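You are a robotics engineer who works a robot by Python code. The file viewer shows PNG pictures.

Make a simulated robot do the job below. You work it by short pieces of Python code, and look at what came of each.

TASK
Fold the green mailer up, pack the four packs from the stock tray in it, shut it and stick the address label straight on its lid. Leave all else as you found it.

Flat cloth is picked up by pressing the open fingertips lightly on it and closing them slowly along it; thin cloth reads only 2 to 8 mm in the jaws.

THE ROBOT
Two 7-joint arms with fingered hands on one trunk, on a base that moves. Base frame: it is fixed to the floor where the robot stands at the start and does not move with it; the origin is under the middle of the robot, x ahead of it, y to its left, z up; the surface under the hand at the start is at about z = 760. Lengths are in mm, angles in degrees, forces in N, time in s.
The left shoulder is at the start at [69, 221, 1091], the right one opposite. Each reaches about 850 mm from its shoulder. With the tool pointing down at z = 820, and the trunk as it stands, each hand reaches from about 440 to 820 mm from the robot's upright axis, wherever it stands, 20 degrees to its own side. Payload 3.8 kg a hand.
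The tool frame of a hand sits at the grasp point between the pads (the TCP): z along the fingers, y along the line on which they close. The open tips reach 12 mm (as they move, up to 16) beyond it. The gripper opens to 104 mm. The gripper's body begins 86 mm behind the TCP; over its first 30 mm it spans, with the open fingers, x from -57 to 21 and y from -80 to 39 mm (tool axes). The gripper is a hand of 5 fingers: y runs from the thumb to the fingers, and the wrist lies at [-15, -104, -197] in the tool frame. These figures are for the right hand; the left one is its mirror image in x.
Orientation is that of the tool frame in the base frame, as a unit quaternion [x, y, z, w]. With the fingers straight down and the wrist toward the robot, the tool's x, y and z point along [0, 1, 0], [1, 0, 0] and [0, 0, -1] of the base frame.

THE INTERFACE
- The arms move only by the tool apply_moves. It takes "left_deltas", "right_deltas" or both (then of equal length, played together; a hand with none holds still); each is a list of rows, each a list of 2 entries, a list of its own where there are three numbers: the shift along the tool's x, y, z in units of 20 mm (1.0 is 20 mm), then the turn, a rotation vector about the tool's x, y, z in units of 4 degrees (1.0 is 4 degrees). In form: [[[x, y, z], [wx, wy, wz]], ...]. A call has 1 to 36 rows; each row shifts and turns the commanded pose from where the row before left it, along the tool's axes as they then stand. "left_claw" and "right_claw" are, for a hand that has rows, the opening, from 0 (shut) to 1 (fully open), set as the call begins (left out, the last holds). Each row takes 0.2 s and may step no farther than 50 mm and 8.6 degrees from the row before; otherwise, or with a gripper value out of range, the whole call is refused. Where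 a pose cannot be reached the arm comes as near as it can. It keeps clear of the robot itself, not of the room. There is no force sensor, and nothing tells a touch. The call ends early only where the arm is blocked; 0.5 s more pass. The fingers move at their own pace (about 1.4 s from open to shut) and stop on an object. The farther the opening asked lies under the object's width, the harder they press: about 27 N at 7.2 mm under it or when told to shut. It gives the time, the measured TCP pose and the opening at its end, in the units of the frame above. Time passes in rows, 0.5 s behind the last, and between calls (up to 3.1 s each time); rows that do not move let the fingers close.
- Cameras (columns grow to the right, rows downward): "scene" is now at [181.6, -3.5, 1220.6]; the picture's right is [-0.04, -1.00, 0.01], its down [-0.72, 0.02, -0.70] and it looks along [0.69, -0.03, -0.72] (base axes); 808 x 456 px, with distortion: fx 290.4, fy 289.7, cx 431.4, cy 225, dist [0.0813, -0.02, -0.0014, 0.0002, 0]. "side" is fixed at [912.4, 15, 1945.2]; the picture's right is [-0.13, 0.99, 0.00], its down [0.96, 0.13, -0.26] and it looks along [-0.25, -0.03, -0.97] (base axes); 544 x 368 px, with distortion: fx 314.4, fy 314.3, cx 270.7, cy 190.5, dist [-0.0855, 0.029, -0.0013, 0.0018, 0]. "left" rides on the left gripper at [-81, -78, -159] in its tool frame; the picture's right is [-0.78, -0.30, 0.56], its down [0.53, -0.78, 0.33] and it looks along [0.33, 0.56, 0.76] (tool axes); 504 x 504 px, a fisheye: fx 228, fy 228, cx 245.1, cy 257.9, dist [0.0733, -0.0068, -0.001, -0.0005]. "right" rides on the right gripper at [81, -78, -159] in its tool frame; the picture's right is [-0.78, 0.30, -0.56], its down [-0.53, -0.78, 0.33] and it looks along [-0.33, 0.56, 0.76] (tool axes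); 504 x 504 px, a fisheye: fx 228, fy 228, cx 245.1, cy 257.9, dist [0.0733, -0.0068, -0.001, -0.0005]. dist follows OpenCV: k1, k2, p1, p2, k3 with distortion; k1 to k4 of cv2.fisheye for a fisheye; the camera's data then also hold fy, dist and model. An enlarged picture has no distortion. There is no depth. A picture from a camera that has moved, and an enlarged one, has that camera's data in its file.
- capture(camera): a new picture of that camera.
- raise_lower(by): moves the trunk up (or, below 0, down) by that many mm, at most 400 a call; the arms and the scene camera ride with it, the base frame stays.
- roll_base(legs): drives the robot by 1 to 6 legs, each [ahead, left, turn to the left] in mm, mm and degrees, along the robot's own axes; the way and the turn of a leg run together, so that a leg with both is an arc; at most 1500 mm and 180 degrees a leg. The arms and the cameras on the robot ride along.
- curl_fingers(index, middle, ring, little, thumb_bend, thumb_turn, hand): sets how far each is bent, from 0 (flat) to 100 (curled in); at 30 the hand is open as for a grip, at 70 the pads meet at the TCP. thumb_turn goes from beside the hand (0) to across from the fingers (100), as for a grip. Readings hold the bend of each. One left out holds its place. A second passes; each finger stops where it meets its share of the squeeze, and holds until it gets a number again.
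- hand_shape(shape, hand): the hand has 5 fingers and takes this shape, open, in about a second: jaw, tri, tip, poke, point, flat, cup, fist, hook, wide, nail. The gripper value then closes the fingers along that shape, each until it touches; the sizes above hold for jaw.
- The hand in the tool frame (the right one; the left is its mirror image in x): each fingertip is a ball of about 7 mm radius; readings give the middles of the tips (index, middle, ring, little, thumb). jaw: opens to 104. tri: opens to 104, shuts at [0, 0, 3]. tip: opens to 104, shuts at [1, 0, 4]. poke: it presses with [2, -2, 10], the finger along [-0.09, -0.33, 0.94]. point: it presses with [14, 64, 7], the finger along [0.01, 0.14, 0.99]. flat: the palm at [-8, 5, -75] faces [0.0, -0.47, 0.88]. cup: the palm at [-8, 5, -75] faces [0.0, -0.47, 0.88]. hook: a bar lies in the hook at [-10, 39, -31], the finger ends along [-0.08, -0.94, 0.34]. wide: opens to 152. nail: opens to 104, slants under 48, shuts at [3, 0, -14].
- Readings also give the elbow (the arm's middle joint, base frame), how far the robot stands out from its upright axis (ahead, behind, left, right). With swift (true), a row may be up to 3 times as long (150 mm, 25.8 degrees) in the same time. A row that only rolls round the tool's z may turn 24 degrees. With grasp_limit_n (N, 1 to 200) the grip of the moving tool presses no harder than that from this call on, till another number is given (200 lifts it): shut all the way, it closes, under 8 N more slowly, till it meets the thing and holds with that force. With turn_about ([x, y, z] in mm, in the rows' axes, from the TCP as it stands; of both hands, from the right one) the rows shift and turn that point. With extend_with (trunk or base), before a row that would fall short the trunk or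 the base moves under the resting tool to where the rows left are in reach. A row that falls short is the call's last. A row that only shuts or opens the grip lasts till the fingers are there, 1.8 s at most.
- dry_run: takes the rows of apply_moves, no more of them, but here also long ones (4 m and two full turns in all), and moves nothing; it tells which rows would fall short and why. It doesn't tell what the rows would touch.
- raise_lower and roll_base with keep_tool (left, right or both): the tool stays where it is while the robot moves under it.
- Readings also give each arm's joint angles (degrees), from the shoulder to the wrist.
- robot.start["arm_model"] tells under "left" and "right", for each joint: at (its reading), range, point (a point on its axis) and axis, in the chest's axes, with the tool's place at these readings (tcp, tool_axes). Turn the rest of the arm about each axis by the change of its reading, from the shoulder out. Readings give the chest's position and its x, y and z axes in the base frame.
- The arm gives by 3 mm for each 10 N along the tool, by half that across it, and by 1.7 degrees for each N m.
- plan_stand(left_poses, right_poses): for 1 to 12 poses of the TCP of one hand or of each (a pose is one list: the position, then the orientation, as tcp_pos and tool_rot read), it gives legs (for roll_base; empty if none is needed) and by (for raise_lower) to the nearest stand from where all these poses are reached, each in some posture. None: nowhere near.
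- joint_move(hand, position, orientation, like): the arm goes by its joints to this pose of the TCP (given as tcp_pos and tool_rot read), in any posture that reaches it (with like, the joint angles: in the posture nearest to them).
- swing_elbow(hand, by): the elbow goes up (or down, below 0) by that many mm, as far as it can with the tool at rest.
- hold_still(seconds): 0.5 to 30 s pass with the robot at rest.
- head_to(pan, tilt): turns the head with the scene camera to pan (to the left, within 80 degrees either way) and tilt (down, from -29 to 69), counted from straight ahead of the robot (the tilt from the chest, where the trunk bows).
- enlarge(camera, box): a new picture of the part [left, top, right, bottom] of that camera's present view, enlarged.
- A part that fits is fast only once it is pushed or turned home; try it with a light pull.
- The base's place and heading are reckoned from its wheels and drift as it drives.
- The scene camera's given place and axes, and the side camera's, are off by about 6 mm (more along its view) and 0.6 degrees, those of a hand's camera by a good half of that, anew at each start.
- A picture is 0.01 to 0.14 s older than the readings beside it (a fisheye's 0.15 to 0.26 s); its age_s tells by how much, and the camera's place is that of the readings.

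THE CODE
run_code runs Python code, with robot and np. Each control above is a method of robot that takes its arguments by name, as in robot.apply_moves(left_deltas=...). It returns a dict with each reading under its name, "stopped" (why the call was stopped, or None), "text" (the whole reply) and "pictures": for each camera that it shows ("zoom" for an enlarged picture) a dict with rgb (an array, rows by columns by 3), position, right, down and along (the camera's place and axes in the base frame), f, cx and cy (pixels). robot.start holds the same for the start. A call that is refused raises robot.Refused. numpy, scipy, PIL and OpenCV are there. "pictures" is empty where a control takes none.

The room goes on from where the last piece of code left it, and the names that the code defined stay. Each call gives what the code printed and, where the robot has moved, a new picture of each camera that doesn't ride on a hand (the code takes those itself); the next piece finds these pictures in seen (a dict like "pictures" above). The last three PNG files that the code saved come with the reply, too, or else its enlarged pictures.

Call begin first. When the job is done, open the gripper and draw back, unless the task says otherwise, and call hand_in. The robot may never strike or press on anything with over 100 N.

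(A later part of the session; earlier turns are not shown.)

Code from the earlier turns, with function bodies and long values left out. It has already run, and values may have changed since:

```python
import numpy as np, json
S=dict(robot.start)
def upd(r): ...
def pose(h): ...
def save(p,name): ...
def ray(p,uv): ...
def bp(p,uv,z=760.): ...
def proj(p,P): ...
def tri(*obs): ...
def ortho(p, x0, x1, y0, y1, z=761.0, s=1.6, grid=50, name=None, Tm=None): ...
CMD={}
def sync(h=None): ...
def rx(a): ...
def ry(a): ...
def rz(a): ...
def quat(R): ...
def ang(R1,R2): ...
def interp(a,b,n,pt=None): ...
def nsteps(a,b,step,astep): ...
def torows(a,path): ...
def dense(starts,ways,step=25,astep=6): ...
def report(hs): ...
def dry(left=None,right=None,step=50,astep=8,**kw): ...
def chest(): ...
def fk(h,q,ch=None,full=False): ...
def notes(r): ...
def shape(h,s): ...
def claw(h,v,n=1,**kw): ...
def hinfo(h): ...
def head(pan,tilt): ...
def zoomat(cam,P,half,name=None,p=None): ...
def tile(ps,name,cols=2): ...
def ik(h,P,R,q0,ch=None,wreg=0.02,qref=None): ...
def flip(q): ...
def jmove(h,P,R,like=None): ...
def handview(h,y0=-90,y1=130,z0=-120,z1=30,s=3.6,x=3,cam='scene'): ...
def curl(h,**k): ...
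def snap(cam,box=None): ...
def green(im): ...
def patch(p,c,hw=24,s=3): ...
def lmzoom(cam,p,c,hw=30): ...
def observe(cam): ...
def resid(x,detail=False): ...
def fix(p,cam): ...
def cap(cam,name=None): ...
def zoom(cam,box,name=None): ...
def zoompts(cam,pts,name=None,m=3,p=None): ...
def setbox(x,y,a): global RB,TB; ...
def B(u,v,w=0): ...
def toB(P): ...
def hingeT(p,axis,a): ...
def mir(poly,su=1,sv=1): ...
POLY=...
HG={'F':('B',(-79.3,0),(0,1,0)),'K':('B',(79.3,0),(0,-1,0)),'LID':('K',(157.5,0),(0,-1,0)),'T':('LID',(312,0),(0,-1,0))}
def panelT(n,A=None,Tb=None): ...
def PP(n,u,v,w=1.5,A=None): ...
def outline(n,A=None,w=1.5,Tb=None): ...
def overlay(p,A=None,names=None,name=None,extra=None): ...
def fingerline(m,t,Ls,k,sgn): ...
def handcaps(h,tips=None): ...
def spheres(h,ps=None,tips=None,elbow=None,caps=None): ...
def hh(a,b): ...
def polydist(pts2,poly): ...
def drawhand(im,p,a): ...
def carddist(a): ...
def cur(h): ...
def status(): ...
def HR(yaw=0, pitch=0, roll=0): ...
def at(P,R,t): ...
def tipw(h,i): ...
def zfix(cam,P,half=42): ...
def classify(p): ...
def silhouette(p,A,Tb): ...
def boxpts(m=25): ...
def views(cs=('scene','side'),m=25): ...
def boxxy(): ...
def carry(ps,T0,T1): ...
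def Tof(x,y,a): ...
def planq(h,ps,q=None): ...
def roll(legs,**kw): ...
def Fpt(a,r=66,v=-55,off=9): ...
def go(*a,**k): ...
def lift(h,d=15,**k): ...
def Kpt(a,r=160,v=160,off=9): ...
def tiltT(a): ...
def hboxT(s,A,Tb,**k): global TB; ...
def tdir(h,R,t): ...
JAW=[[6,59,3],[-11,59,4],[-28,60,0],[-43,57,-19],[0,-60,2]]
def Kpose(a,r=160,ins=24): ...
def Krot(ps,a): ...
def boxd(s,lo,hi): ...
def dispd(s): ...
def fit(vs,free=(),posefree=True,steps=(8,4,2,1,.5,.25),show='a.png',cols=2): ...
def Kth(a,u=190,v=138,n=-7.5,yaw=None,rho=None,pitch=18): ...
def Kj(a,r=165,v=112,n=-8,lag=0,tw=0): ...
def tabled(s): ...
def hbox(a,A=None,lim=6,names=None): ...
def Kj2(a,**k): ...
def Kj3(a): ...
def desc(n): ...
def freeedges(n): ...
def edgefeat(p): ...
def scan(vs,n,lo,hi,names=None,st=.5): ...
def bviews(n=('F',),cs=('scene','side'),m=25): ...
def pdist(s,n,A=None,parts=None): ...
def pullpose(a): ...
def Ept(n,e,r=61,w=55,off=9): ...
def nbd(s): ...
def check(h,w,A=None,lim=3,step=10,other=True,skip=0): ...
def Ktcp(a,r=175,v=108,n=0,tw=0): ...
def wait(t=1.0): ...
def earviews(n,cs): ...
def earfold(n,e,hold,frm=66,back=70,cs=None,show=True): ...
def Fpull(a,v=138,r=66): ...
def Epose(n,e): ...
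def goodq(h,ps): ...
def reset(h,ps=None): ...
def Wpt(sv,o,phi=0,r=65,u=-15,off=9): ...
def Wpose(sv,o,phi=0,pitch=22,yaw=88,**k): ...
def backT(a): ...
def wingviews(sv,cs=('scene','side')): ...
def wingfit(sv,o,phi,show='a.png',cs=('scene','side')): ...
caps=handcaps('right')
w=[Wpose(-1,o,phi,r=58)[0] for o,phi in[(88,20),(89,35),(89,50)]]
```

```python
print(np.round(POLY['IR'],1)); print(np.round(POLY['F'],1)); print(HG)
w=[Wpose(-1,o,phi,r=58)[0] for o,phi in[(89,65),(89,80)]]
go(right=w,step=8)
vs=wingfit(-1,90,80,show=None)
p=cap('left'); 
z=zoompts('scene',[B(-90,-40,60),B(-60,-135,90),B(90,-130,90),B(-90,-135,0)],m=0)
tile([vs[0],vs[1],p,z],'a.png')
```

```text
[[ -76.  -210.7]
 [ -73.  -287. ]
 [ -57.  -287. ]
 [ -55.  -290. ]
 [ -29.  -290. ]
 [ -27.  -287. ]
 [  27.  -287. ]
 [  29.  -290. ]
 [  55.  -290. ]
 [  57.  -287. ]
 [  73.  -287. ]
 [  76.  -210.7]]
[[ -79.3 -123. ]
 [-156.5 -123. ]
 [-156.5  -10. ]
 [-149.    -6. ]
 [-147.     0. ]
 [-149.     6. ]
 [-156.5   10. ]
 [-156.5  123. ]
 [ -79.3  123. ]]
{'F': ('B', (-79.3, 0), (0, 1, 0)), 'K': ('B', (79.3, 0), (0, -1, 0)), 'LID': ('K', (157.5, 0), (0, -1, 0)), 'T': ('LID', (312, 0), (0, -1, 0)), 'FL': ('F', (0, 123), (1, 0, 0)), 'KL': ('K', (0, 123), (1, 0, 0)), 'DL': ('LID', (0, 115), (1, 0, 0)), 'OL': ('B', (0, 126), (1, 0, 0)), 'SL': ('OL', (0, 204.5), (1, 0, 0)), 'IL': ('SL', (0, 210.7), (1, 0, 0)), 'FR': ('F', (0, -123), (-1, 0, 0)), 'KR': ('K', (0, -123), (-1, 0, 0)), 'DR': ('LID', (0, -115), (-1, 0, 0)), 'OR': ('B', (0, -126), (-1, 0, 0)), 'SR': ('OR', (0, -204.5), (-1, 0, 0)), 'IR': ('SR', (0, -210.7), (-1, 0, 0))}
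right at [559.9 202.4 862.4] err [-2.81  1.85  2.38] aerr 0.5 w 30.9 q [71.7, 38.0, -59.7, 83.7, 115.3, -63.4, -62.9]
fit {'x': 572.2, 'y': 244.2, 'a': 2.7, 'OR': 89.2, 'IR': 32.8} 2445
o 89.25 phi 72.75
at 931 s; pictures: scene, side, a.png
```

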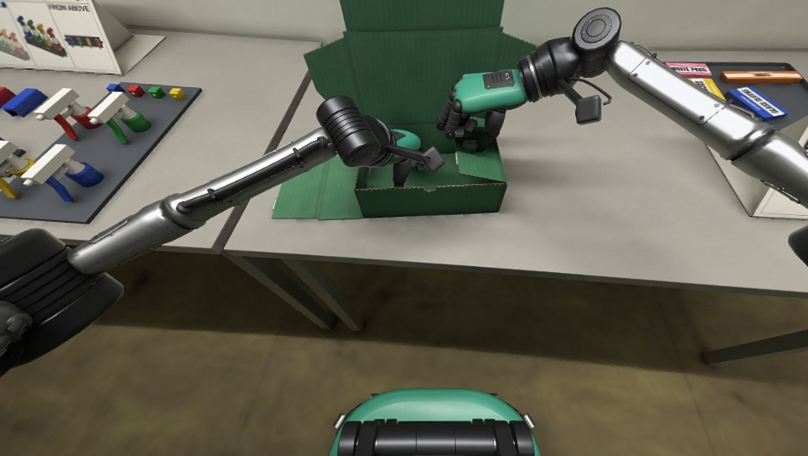

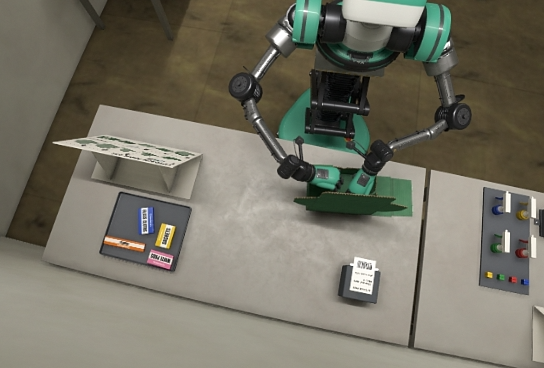

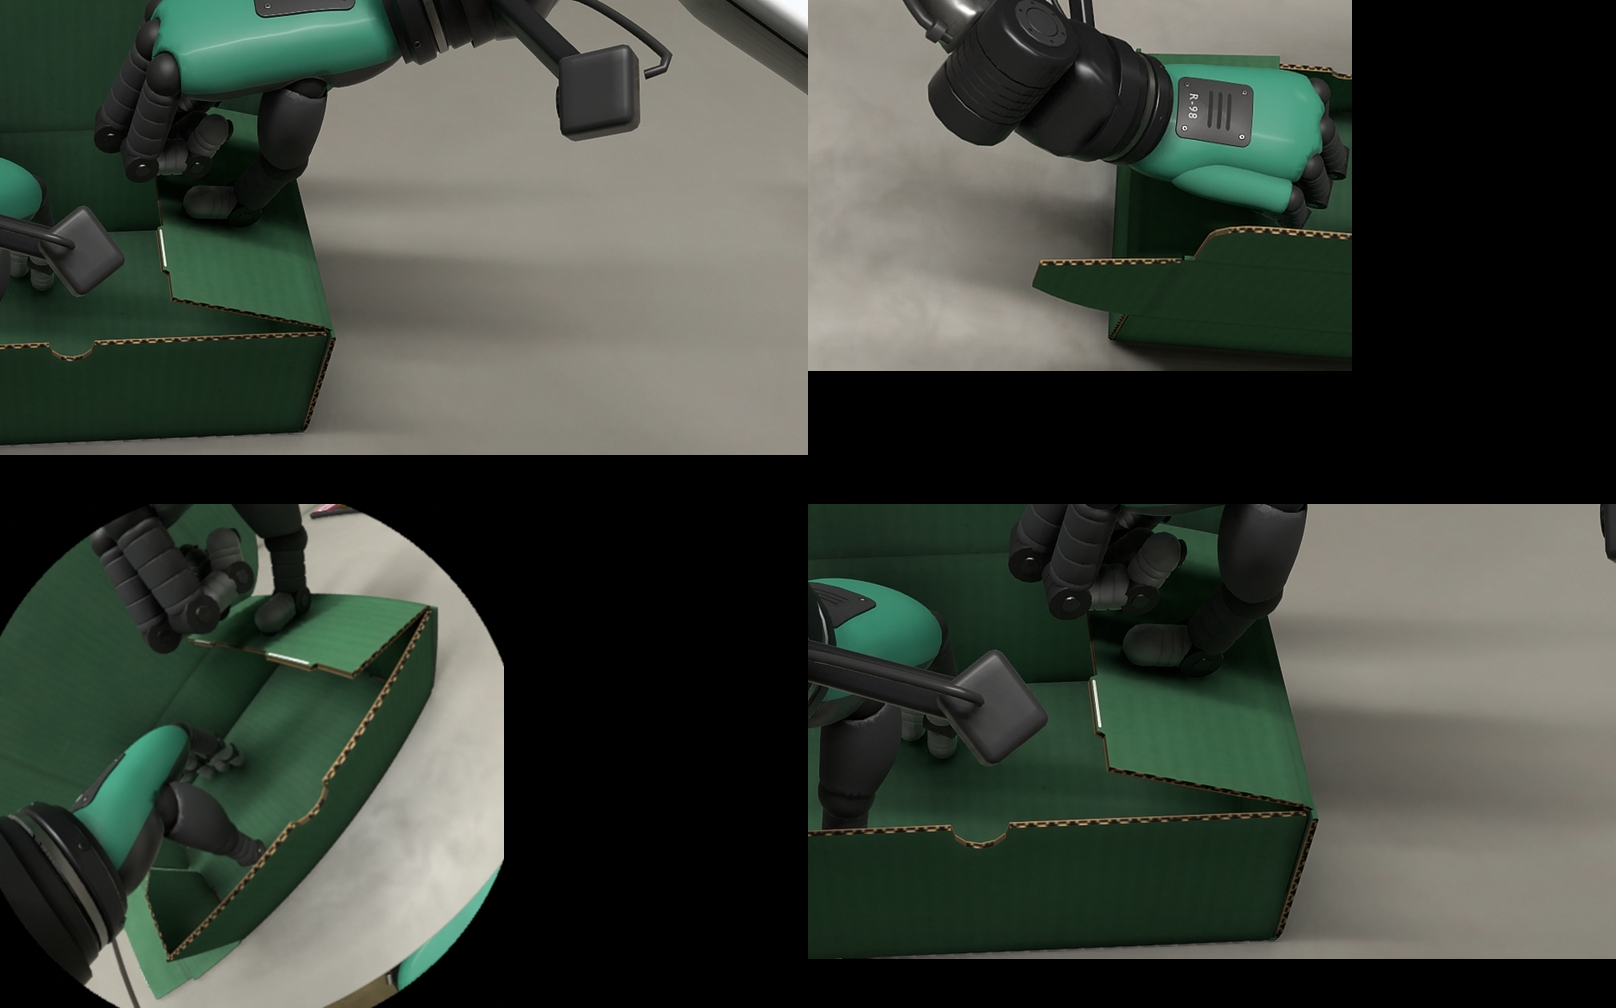

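```python
caps=handcaps('right')
for phi,pitch in[(90,22),(100,22),(100,10),(110,10),(110,0),(120,0),(120,-10),(130,-10)]:
    ps,A=Wpose(-1,89.5,phi,r=56,pitch=pitch)
    s=spheres('right',ps,caps=caps); q,el,e=planq('right',ps)
    print(phi,pitch,toB(ps[0]).round(0),hbox(s,A,lim=8),hh(s,cur('left')),np.round(q),round(e,1))
print(JAW)
```

```text
90 22 [-12. -41.  88.] IR:th2 -0, IR:th1 0 (37.2, 'mid0', 'palm') [ 71.  38. -60.  82. 115. -63. -64.] 0.0
100 22 [-12. -40.  78.] IR:th1 -4, IR:th2 -2 (31.3, 'mid0', 'palm') [ 70.  37. -60.  82. 115. -63. -65.] 0.0
100 10 [-12. -42.  73.] IR:th2 -0, IR:th1 1 (22.0, 'mid0', 'palm') [ 76.  35. -66.  83. 106. -65. -56.] 0.0
110 10 [-12. -43.  63.] IR:th1 -3, IR:th2 -2 (20.7, 'mid0', 'palm') [ 75.  35. -67.  82. 106. -65. -57.] 0.0
110 0 [-12. -45.  59.] IR:th2 -0, IR:th1 1 (16.6, 'mid0', 'palm') [ 80.  33. -71.  82.  98. -69. -50.] 0.0
120 0 [-12. -47.  49.] IR:th1 -3, IR:th2 -2 (18.6, 'mid0', 'palm') [ 79.  33. -71.  82.  98. -68. -50.] 0.0
120 -10 [-12. -50.  45.] IR:th2 -0, IR:th1 1 (11.0, 'mid0', 'palm') [ 84.  29. -75.  80.  92. -73. -44.] 0.0
130 -10 [-12. -54.  36.] IR:th1 -3, IR:th2 -2 (12.9, 'mid0', 'palm') [ 83.  29. -76.  80.  92. -72. -45.] 0.0
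[[6, 59, 3], [-11, 59, 4], [-28, 60, 0], [-43, 57, -19], [0, -60, 2]]
at 931 s; pictures: none, as the robot has not moved
```

```python
w=[Wpose(-1,89.5,phi,r=56,pitch=p)[0] for phi,p in[(90,17),(100,11),(108,5)]]
go(right=w,step=6,astep=3)
vs=wingfit(-1,90,105,show=None)
p=cap('left'); 
z=zoompts('scene',[B(-90,40,60),B(-60,-135,90),B(90,-130,130),B(-90,-135,0)],m=0)
tile([overlay(vs[0]),vs[1],p,z],'a.png'); status()
```

```text
right at [562.6 203.2 826.2] err [-0.02  2.75  2.57] aerr 0.5 w 30.8 q [79.1, 34.1, -70.1, 82.9, 101.9, -65.7, -51.8]
fit {'x': 572.2, 'y': 244.2, 'a': 2.7, 'OR': 88.5, 'IR': 52.5} 2164
o 88.5 phi 105.0
hands (15.3, 'palm', 'mid0') card (261.0, 'fore') L B:th2 -3, B:idx2 -1, B:mid2 0, table:th2 1 R IR:th2 -1, IR:th1 1
at 934 s; pictures: scene, side, a.png
```

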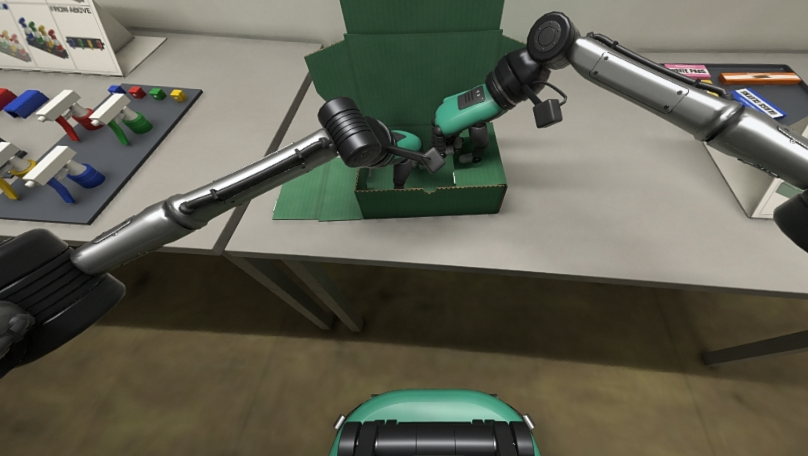

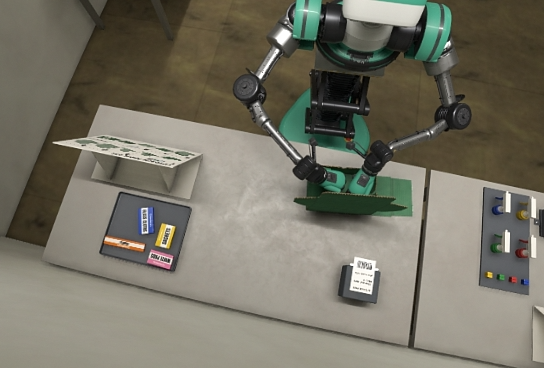

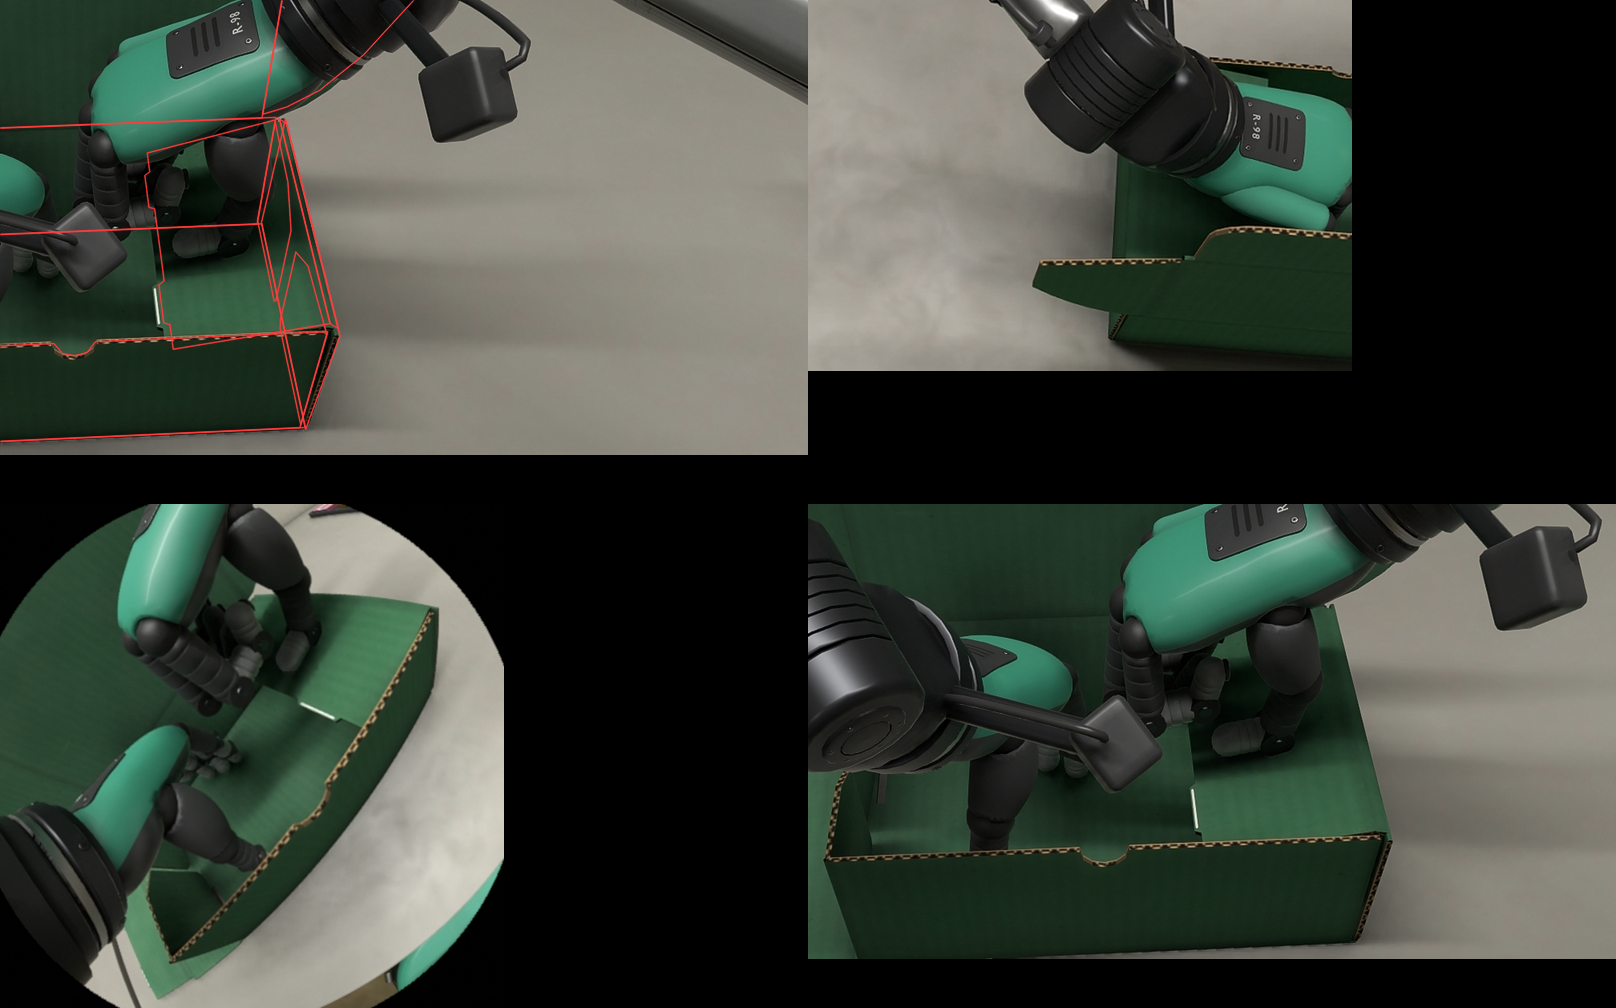

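```python
wait(30);wait(30)
R1=HR(88,15)
w=[Wpose(-1,o,phi,r=54,pitch=p)[0] for o,phi,p in[(87,100,9),(82,92,14),(76,85,20),(70,78,22)]]
go(right=w,step=6,astep=3)
vs=wingfit(-1,75,85,show='a.png'); status()
```

```text
right at [562.6 162.3 874.4] err [-2.11  3.25  1.71] aerr 0.4 w 30.7 q [71.1, 42.3, -57.2, 83.7, 118.0, -67.1, -65.2]
fit {'x': 572.2, 'y': 244.2, 'a': 2.7, 'OR': 68.5, 'IR': 34.0} 3463
o 68.5 phi 76.5
hands (84.1, 'palm', 'mid0') card (244.9, 'fore') L B:th2 -3, B:idx2 -1, B:mid2 0, table:th2 0 R IR:th2 -4
at 997 s; pictures: scene, side, a.png
```

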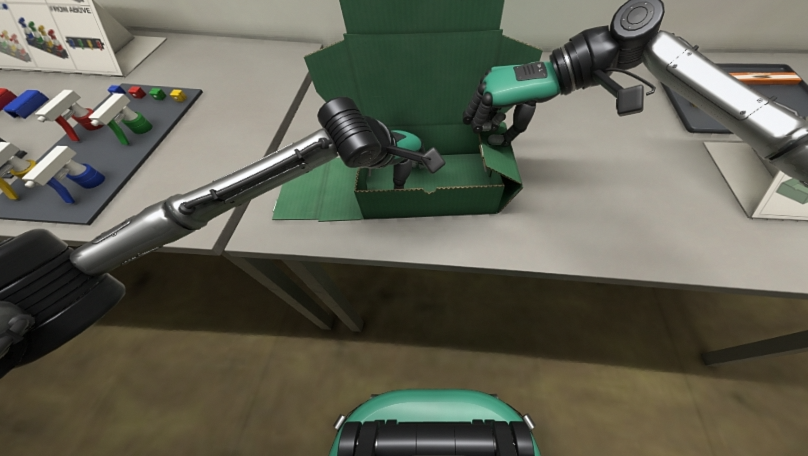

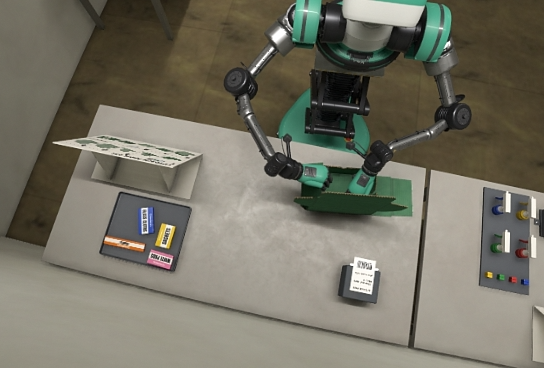

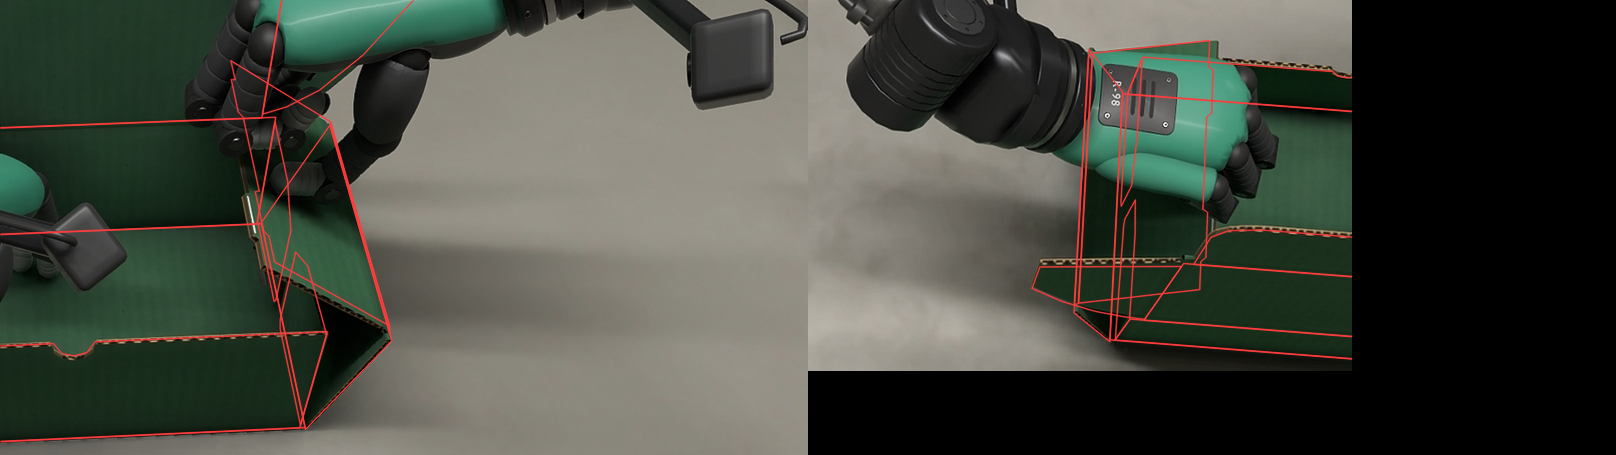

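```python
w=[Wpose(-1,o,phi,r=54,pitch=p)[0] for o,phi,p in[(66,68,22),(62,56,22)]]
go(right=w,step=6,astep=3)
P,R=CMD['right']; go(right=(P+RB@np.array([0,-12,30]),R),step=8)
vs=wingfit(-1,66,68,show='a.png'); status()
```

```text
right at [567.4 125.5 887.3] err [0.98 2.06 3.07] aerr 0.4 w 30.7 q [72.6, 45.9, -56.5, 82.6, 121.4, -70.7, -67.7]
right at [566.2 113.3 917.3] err [-0.79  1.84  3.07] aerr 0.4 w 30.7 q [74.6, 47.3, -54.7, 83.3, 122.2, -73.4, -65.4]
fit {'x': 572.2, 'y': 244.2, 'a': 2.7, 'OR': 67.8, 'IR': 43.8} 5282
o 67.75 phi 77.75
hands (119.9, 'cam', 'idx0') card (224.7, 'fore') L B:th2 -4, B:idx2 -1, B:mid2 -0, table:th2 0 R
at 1000 s; pictures: scene, side, a.png
```

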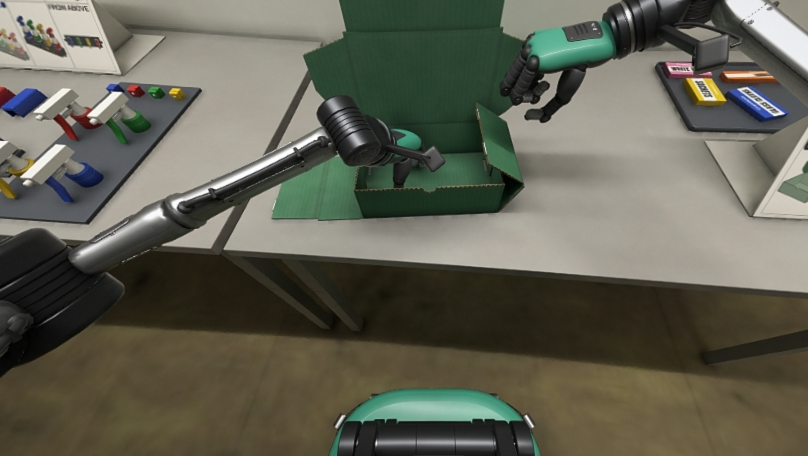

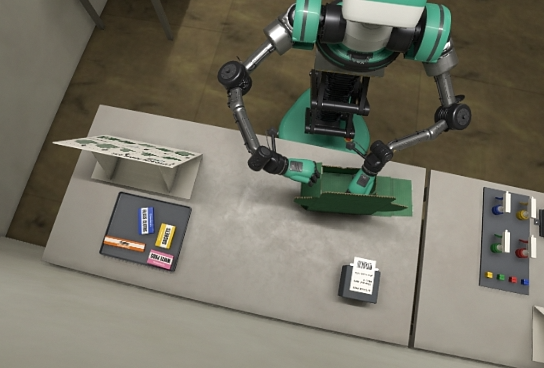

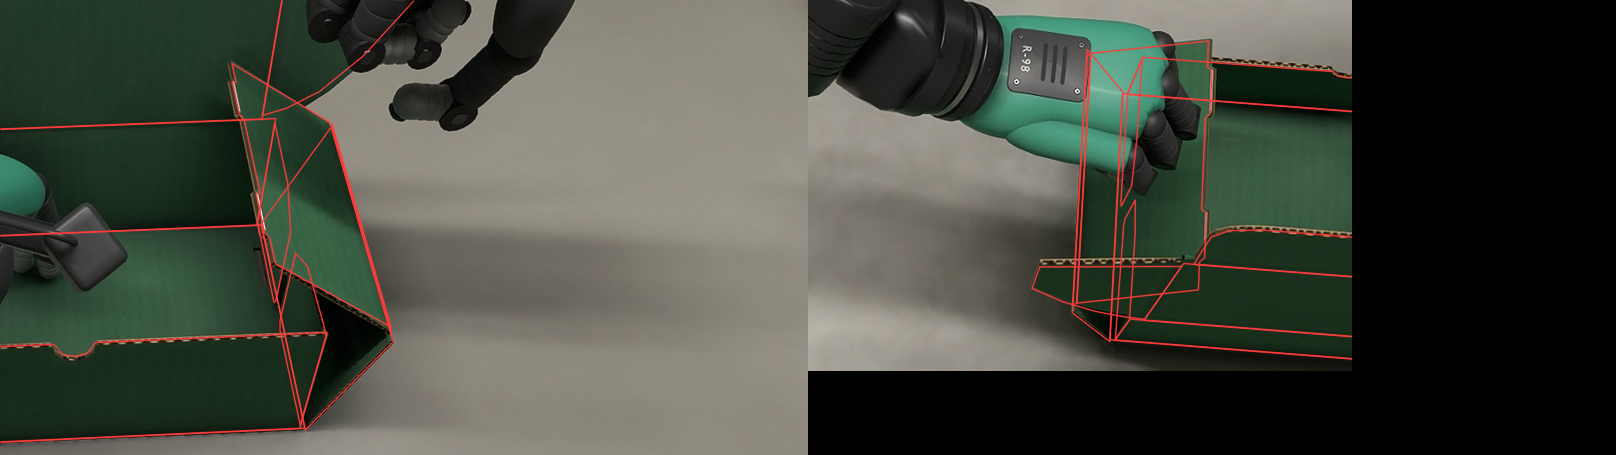

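```python
shape('right','jaw'); wait(1.5)
JT={}
for c in [1,.8,.65,.55,.45,.35,.25,.15,.08]:
    claw('right',c,n=2); JT[c]=np.array(S['right_fingertips'],float); print(c,S['right_width'],JT[c].tolist())
claw('right',.62,n=3); wait(1)
hinfo('right')
```

```text
1 97.7 [[6.2, 57.3, 2.9], [-12.4, 59.0, 3.7], [-28.2, 58.8, 0.0], [-43.2, 56.9, -18.4], [0.3, -59.0, 2.4]]
0.8 85.8 [[5.0, 48.3, 6.3], [-11.2, 48.8, 4.2], [-28.5, 49.1, 0.3], [-42.9, 49.9, -15.0], [0.0, -49.6, 3.3]]
0.65 68.5 [[6.1, 41.8, 3.3], [-11.1, 41.2, 3.3], [-27.3, 40.4, -0.1], [-43.5, 43.6, -12.9], [0.8, -40.4, 3.2]]
0.55 56.8 [[6.1, 36.3, 4.1], [-10.7, 36.0, 3.5], [-26.4, 37.1, -0.1], [-42.5, 38.5, -11.9], [-0.5, -35.5, 3.5]]
0.45 45.6 [[5.9, 30.2, 4.1], [-11.4, 30.1, 4.1], [-26.9, 30.6, -0.4], [-42.8, 32.3, -11.9], [0.2, -31.4, 3.1]]
0.35 36.6 [[5.9, 23.1, 4.8], [-11.2, 24.3, 4.1], [-27.2, 26.1, -0.6], [-43.4, 28.7, -12.5], [0.0, -24.2, 3.3]]
0.25 25.3 [[5.8, 19.6, 4.1], [-10.9, 20.8, 3.9], [-26.8, 21.1, 0.0], [-42.4, 23.6, -12.0], [0.3, -19.5, 2.7]]
0.15 18.1 [[5.6, 15.3, 3.8], [-11.1, 14.9, 4.2], [-26.6, 14.1, 0.1], [-42.3, 18.3, -11.9], [0.0, -15.2, 1.9]]
0.08 9.8 [[5.5, 9.7, 2.8], [-11.1, 10.8, 3.1], [-27.1, 12.4, -0.2], [-42.2, 14.1, -12.0], [1.0, -7.2, 1.1]]
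right jaw w 63.1 bend [46.0, 46.0, 45.0, 45.0, 46.0, 99.0] tips [[6.3, 38.5, 3.9], [-11.3, 39.4, 4.1], [-26.9, 39.8, 0.0], [-42.5, 41.0, -11.3], [-0.2, -40.6, 3.4]]
at 1015 s; pictures: scene, side
```

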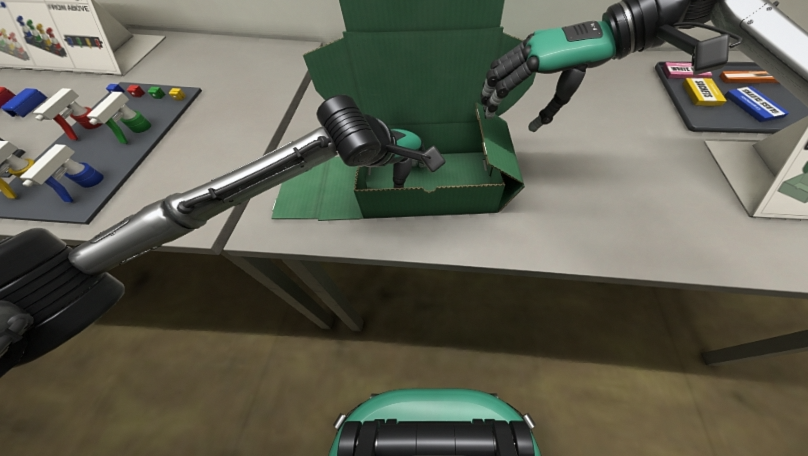

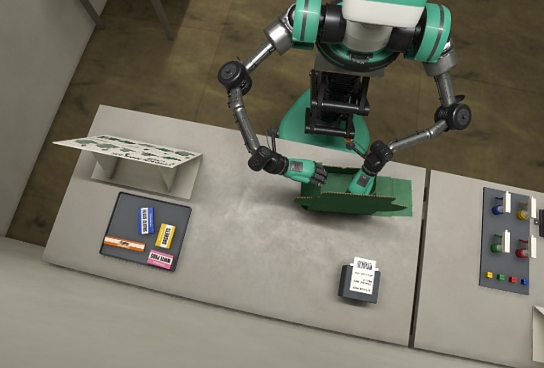

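```python
def jawtips(c,h='right'):
    y=7.5+52*c; t=np.array([[6,y-.5,4],[-11,y,4],[-27,y+1,0],[-42.5,y+3,-12],[0,-y,3]],float)
    if h=='left': t[:,0]*=-1
    return t
def Sq(sv,phi,o=90,r=55,u=-8,gap=0,wt=None):
    F,A=Wpt(sv,o,phi,r=r,u=u,off=8.5); f=toB(F); s,w=sv*f[1],f[2]
    wt=np.interp(phi,[90,110,130,150,165,180],[54,48,41,33,28,25]) if wt is None else wt
    T=np.array([135.5+gap,wt]); d=np.hypot(T[0]-s,w-T[1]); pitch=np.degrees(np.arctan2(w-T[1],T[0]-s))
    R=HR(-sv*90,pitch); c=(d-15)/104
    return at(F,R,np.array([0,d/2,4.])),c,A,pitch
def Sq0(sv,o,phi,pitch,c,r=55,u=-8,off=8.5):
    F,A=Wpt(sv,o,phi,r=r,u=u,off=off); return at(F,HR(-sv*90,pitch),np.array([0,7.5+52*c,4.])),A
q=None
for o,phi,pitch in[(67.75,77.75,35),(78,84,33),(89,90,30)]:
    ps,A=Sq0(-1,o,phi,pitch,.62); s=spheres('right',ps,caps=handcaps('right',jawtips(.62))); q,el,e=planq('right',ps,q)
    print(o,phi,toB(ps[0]).round(0),hbox(s,A,lim=8),hh(s,cur('left')),np.round(q),round(e,1))
for phi in[90,100,110,120,130,140,150,160,170,180]:
    ps,c,A,pitch=Sq(-1,phi); s=spheres('right',ps,caps=handcaps('right',jawtips(c))); q,el,e=planq('right',ps,q)
    print(phi,round(c,2),round(pitch),toB(ps[0]).round(0),hbox(s,A,lim=6),hh(s,cur('left')),np.round(q),round(e,1))
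```

```text
67.75 77.75 [  -8. -148.   99.] IR:idx2 -0, IR:mid2 -0, IR:ring2 4 (115.4, 'mid2', 'palm') [ 64.  43. -50.  70. 132. -77. -84.] 0.0
78 84 [  -8. -125.   90.] OR:th2 7, IR:idx2 -0, IR:mid2 -0, IR:ring2 4 (90.6, 'mid2', 'palm') [ 65.  42. -51.  72. 130. -74. -82.] 0.0
89 90 [  -8. -105.   78.] FR:th2 4, OR:th2 1, IR:idx2 -0, IR:mid2 -0, IR:ring2 4 (68.7, 'mid2', 'palm') [ 65.  40. -54.  74. 126. -71. -80.] 0.0
90 0.62 29 [  -8. -103.   77.] FR:th2 3, OR:th2 0, IR:idx2 -0, IR:mid2 -0, IR:ring2 4 (67.2, 'mid2', 'palm') [ 65.  40. -54.  74. 125. -71. -79.] 0.0
100 0.59 24 [  -8. -102.   71.] FR:th2 3, OR:th2 0, IR:idx2 -0, IR:mid2 -0, IR:ring2 4 (64.6, 'mid1', 'palm') [ 67.  40. -56.  76. 121. -70. -76.] 0.0
110 0.56 20 [  -8. -102.   64.] FR:th2 3, OR:th2 0, IR:idx2 -1, IR:mid2 -0, IR:ring2 4 (63.0, 'ring1', 'palm') [ 69.  40. -59.  77. 117. -70. -73.] 0.0
120 0.52 15 [  -8. -103.   58.] FR:th2 3, OR:th2 0, IR:idx2 -1, IR:mid2 -0, IR:ring2 3 (63.9, 'ring1', 'idx0') [ 71.  40. -61.  77. 114. -70. -70.] 0.0
130 0.47 12 [  -8. -105.   51.] FR:th2 3, OR:th2 0, IR:idx2 -1, IR:mid2 -0, IR:ring2 3 (64.9, 'ring1', 'idx0') [ 73.  40. -63.  78. 111. -70. -68.] 0.0
140 0.41 8 [  -8. -107.   45.] FR:th2 3, OR:th2 0, IR:idx2 -1, IR:mid2 -0, IR:ring2 3 (66.7, 'ring0', 'palm') [ 74.  39. -64.  78. 108. -70. -66.] 0.0
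150 0.34 6 [  -8. -111.   40.] FR:th2 2, OR:th2 0, IR:idx2 -1, IR:mid2 -0, IR:ring2 2 (69.9, 'ring0', 'idx0') [ 74.  39. -65.  78. 106. -71. -65.] 0.0
160 0.26 4 [  -8. -115.   35.] FR:th2 2, OR:th2 0, IR:idx2 -1, IR:mid2 -0, IR:ring2 2 (73.7, 'ring0', 'idx0') [ 75.  39. -67.  78. 104. -71. -64.] 0.0
170 0.18 1 [  -8. -119.   31.] FR:th2 2, OR:th2 0, IR:idx2 -1, IR:mid2 -0, IR:ring2 1 (79.6, 'ring0', 'idx0') [ 76.  39. -67.  78. 103. -71. -63.] 0.0
180 0.09 0 [  -8. -123.   29.] FR:th2 2, FR:idx2 3, FR:mid2 5, KR:mid2 2, KR:ring2 3, KR:lit2 5, OR:th2 -0, OR:th1 5, OR:idx2 6, IR:idx2 -1, IR:mid2 -0, IR:ring2 1 (85.6, 'ring0', 'idx0') [ 76.  39. -68.  78. 102. -72. -63.] 0.0
at 1015 s; pictures: none, as the robot has not moved
```

```python
sync('right')
p0=Sq0(-1,67.75,77.75,35,.62,off=22)[0]
check('right',[p0],skip=0)
go(right=p0,step=10,astep=4)
w=[Sq0(-1,o,phi,pitch,.62)[0] for o,phi,pitch in[(67.75,77.75,35),(78,84,33),(89,90,30)]]
go(right=w,step=6,astep=3)
def sqview(sv=-1,h='left'):
    vs=wingviews(sv); p=cap(h)
    z=zoompts('scene',[B(-90,sv*10,60),B(-60,sv*150,90),B(90,sv*130,130),B(-90,sv*150,0)],m=0)
    tile([z,vs[1],p,cap('right' if h=='left' else 'left')],'a.png'); return vs
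vs=sqview(); hinfo('right')
```

```text
check right hands 105.0 room 169.6 ikerr 0.0
right at [571.3  88.5 870.4] err [-0.44  0.39 -0.46] aerr 0.2 w 63.1 q [65.5, 45.2, -50.5, 71.5, 133.8, -77.6, -83.2]
right at [568.9 140.  839.6] err [-0.38  0.65  1.1 ] aerr 0.4 w 63.3 q [65.1, 40.8, -53.7, 74.2, 126.6, -71.3, -79.8]
right jaw w 63.3 bend [46.0, 45.0, 45.0, 45.0, 46.0, 99.0] tips [[6.3, 38.5, 3.9], [-11.3, 39.4, 4.1], [-26.9, 39.8, 0.0], [-42.5, 41.0, -11.3], [-0.2, -40.6, 3.4]]
at 1020 s; pictures: scene, side, a.png
```

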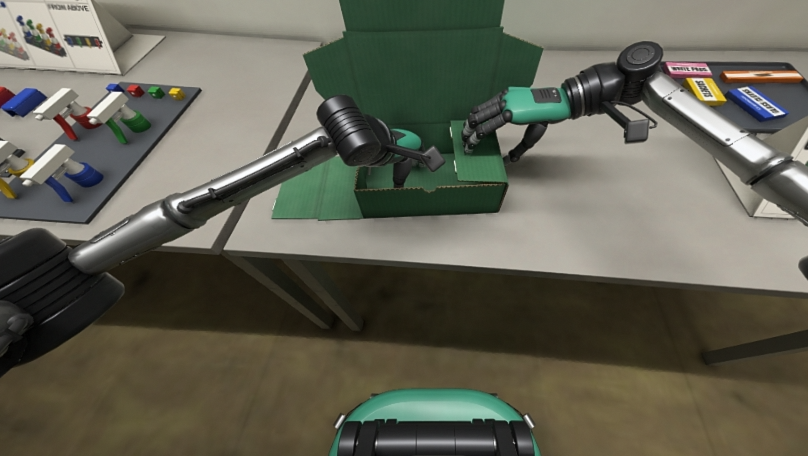

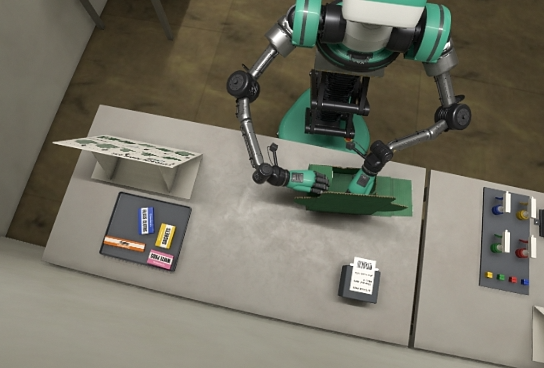

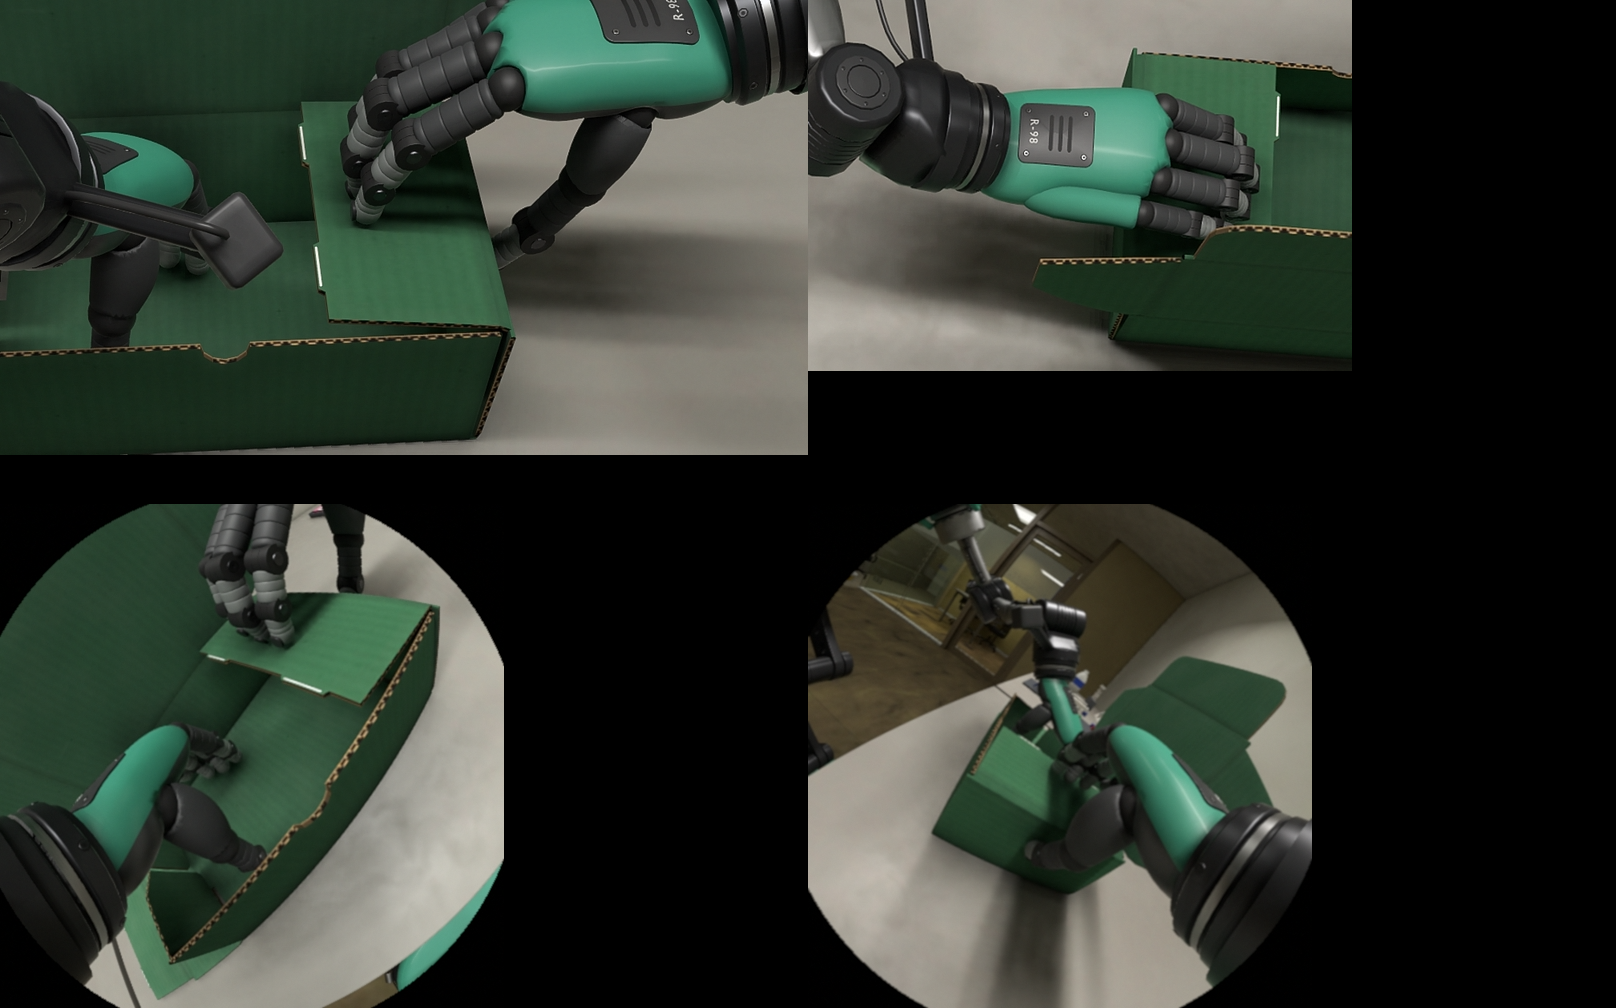

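```python
for phi in[102,114,124,133,141]:
    ps,c,A,pitch=Sq(-1,phi)
    go(right=ps,step=4,astep=2,rc=c,quiet=True); print(phi,round(c*104),S['right_width'],(pose('right')[0]-ps[0]).round(1))
vs=sqview(); hinfo('right')
```

```text
102 61 61.2 [-1.8 -0.2  0.2]
114 57 57.2 [-0.6  1.2  0.4]
124 52 47.3 [-1.   0.8  1. ]
133 47 46.4 [-1.8  1.7  0.3]
141 42 39.3 [-2.1 -0.6  1.4]
right jaw w 39.3 bend [55.0, 54.0, 57.0, 58.0, 55.0, 100.0] tips [[5.4, 26.9, 4.3], [-11.5, 28.0, 3.7], [-26.4, 25.1, -0.1], [-42.1, 25.9, -11.6], [0.6, -26.0, 2.8]]
at 1025 s; pictures: scene, side, a.png
```

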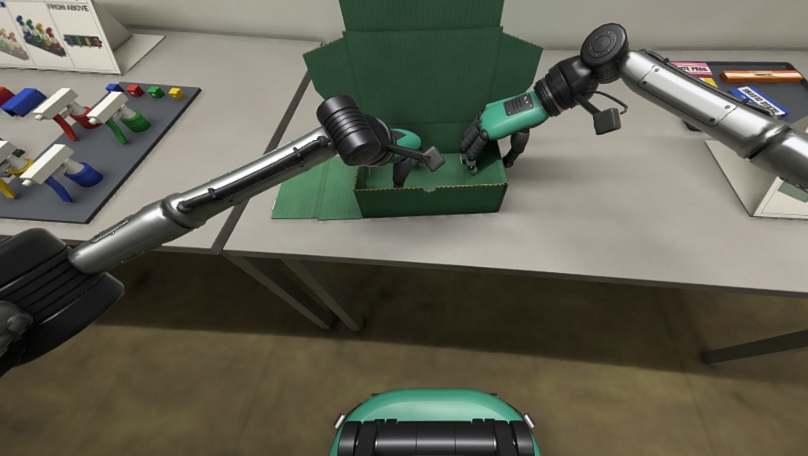

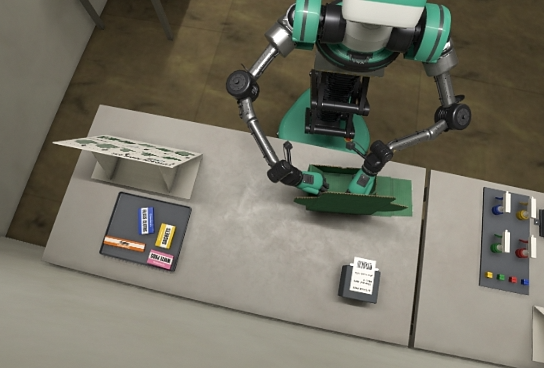

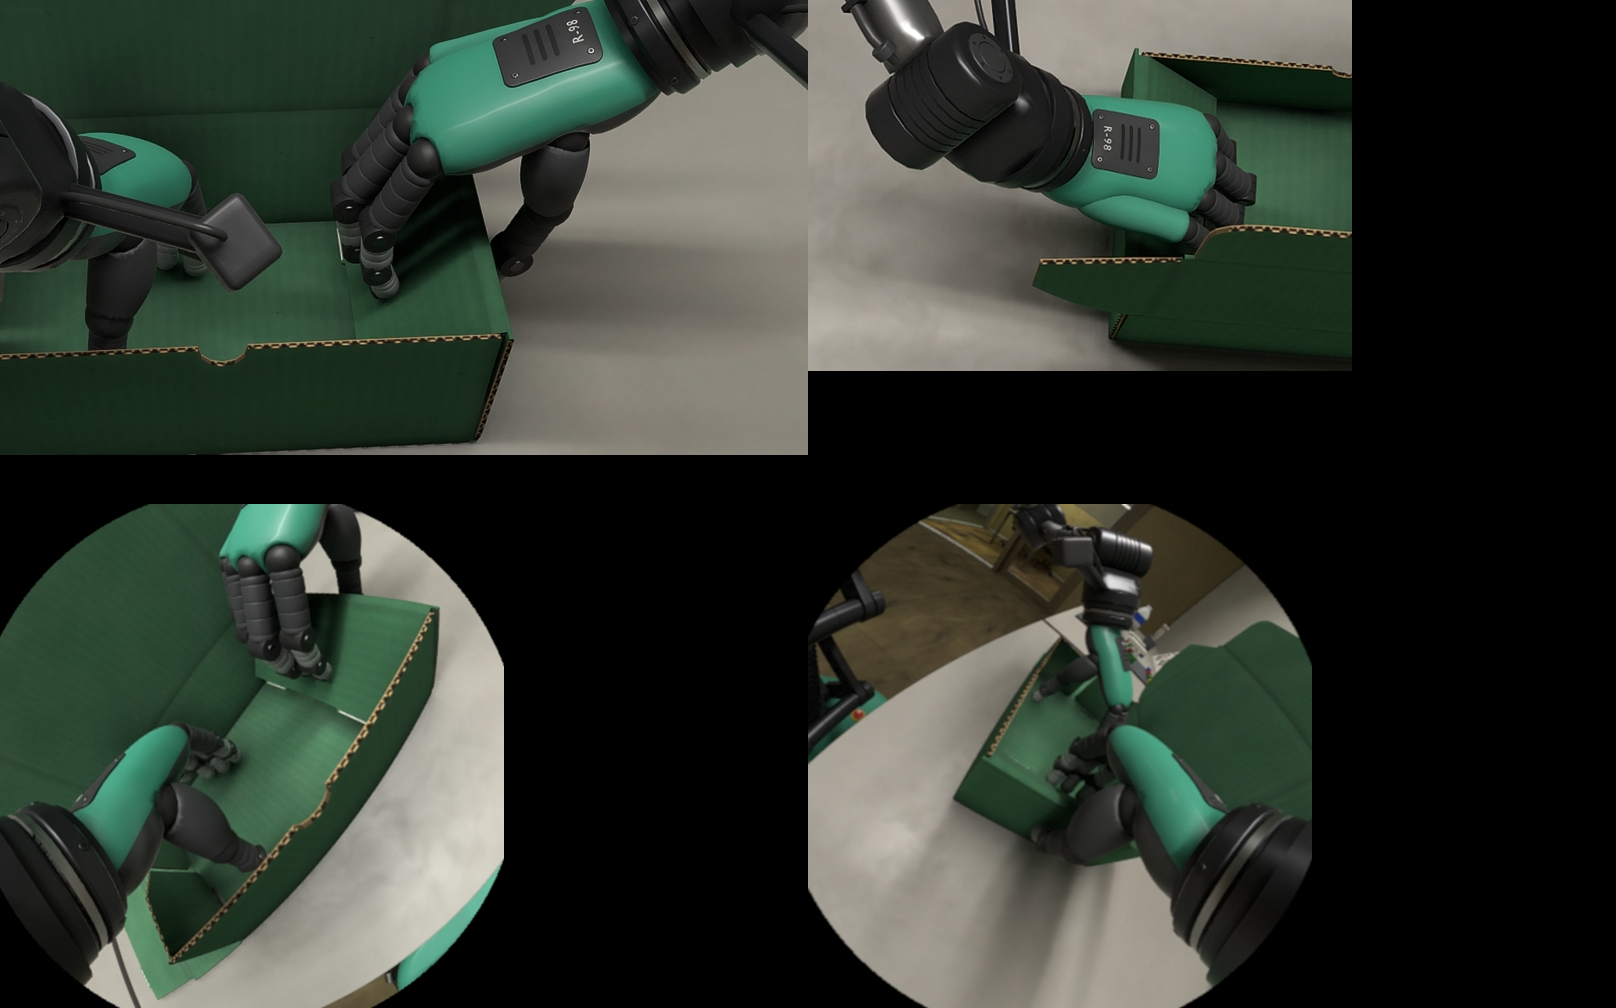

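```python
for phi in[149,156,163,170]:
    ps,c,A,pitch=Sq(-1,phi)
    go(right=ps,step=3,astep=2,rc=c,quiet=True); print(phi,round(c*104),S['right_width'],(pose('right')[0]-ps[0]).round(1))
vs=sqview(); hinfo('right')
```

```text
149 36 35.6 [-1.2 -0.3  1.8]
156 31 26.3 [-2.  -1.4  0.2]
163 25 26.1 [0.6 0.1 2.4]
170 19 22.4 [-0.8  2.5  4. ]
right jaw w 22.4 bend [63.0, 62.0, 62.0, 65.0, 62.0, 100.0] tips [[5.9, 18.0, 2.9], [-10.4, 17.9, 3.5], [-26.4, 17.6, -0.7], [-42.9, 16.0, -11.9], [0.7, -14.6, 1.5]]
at 1029 s; pictures: scene, side, a.png
```

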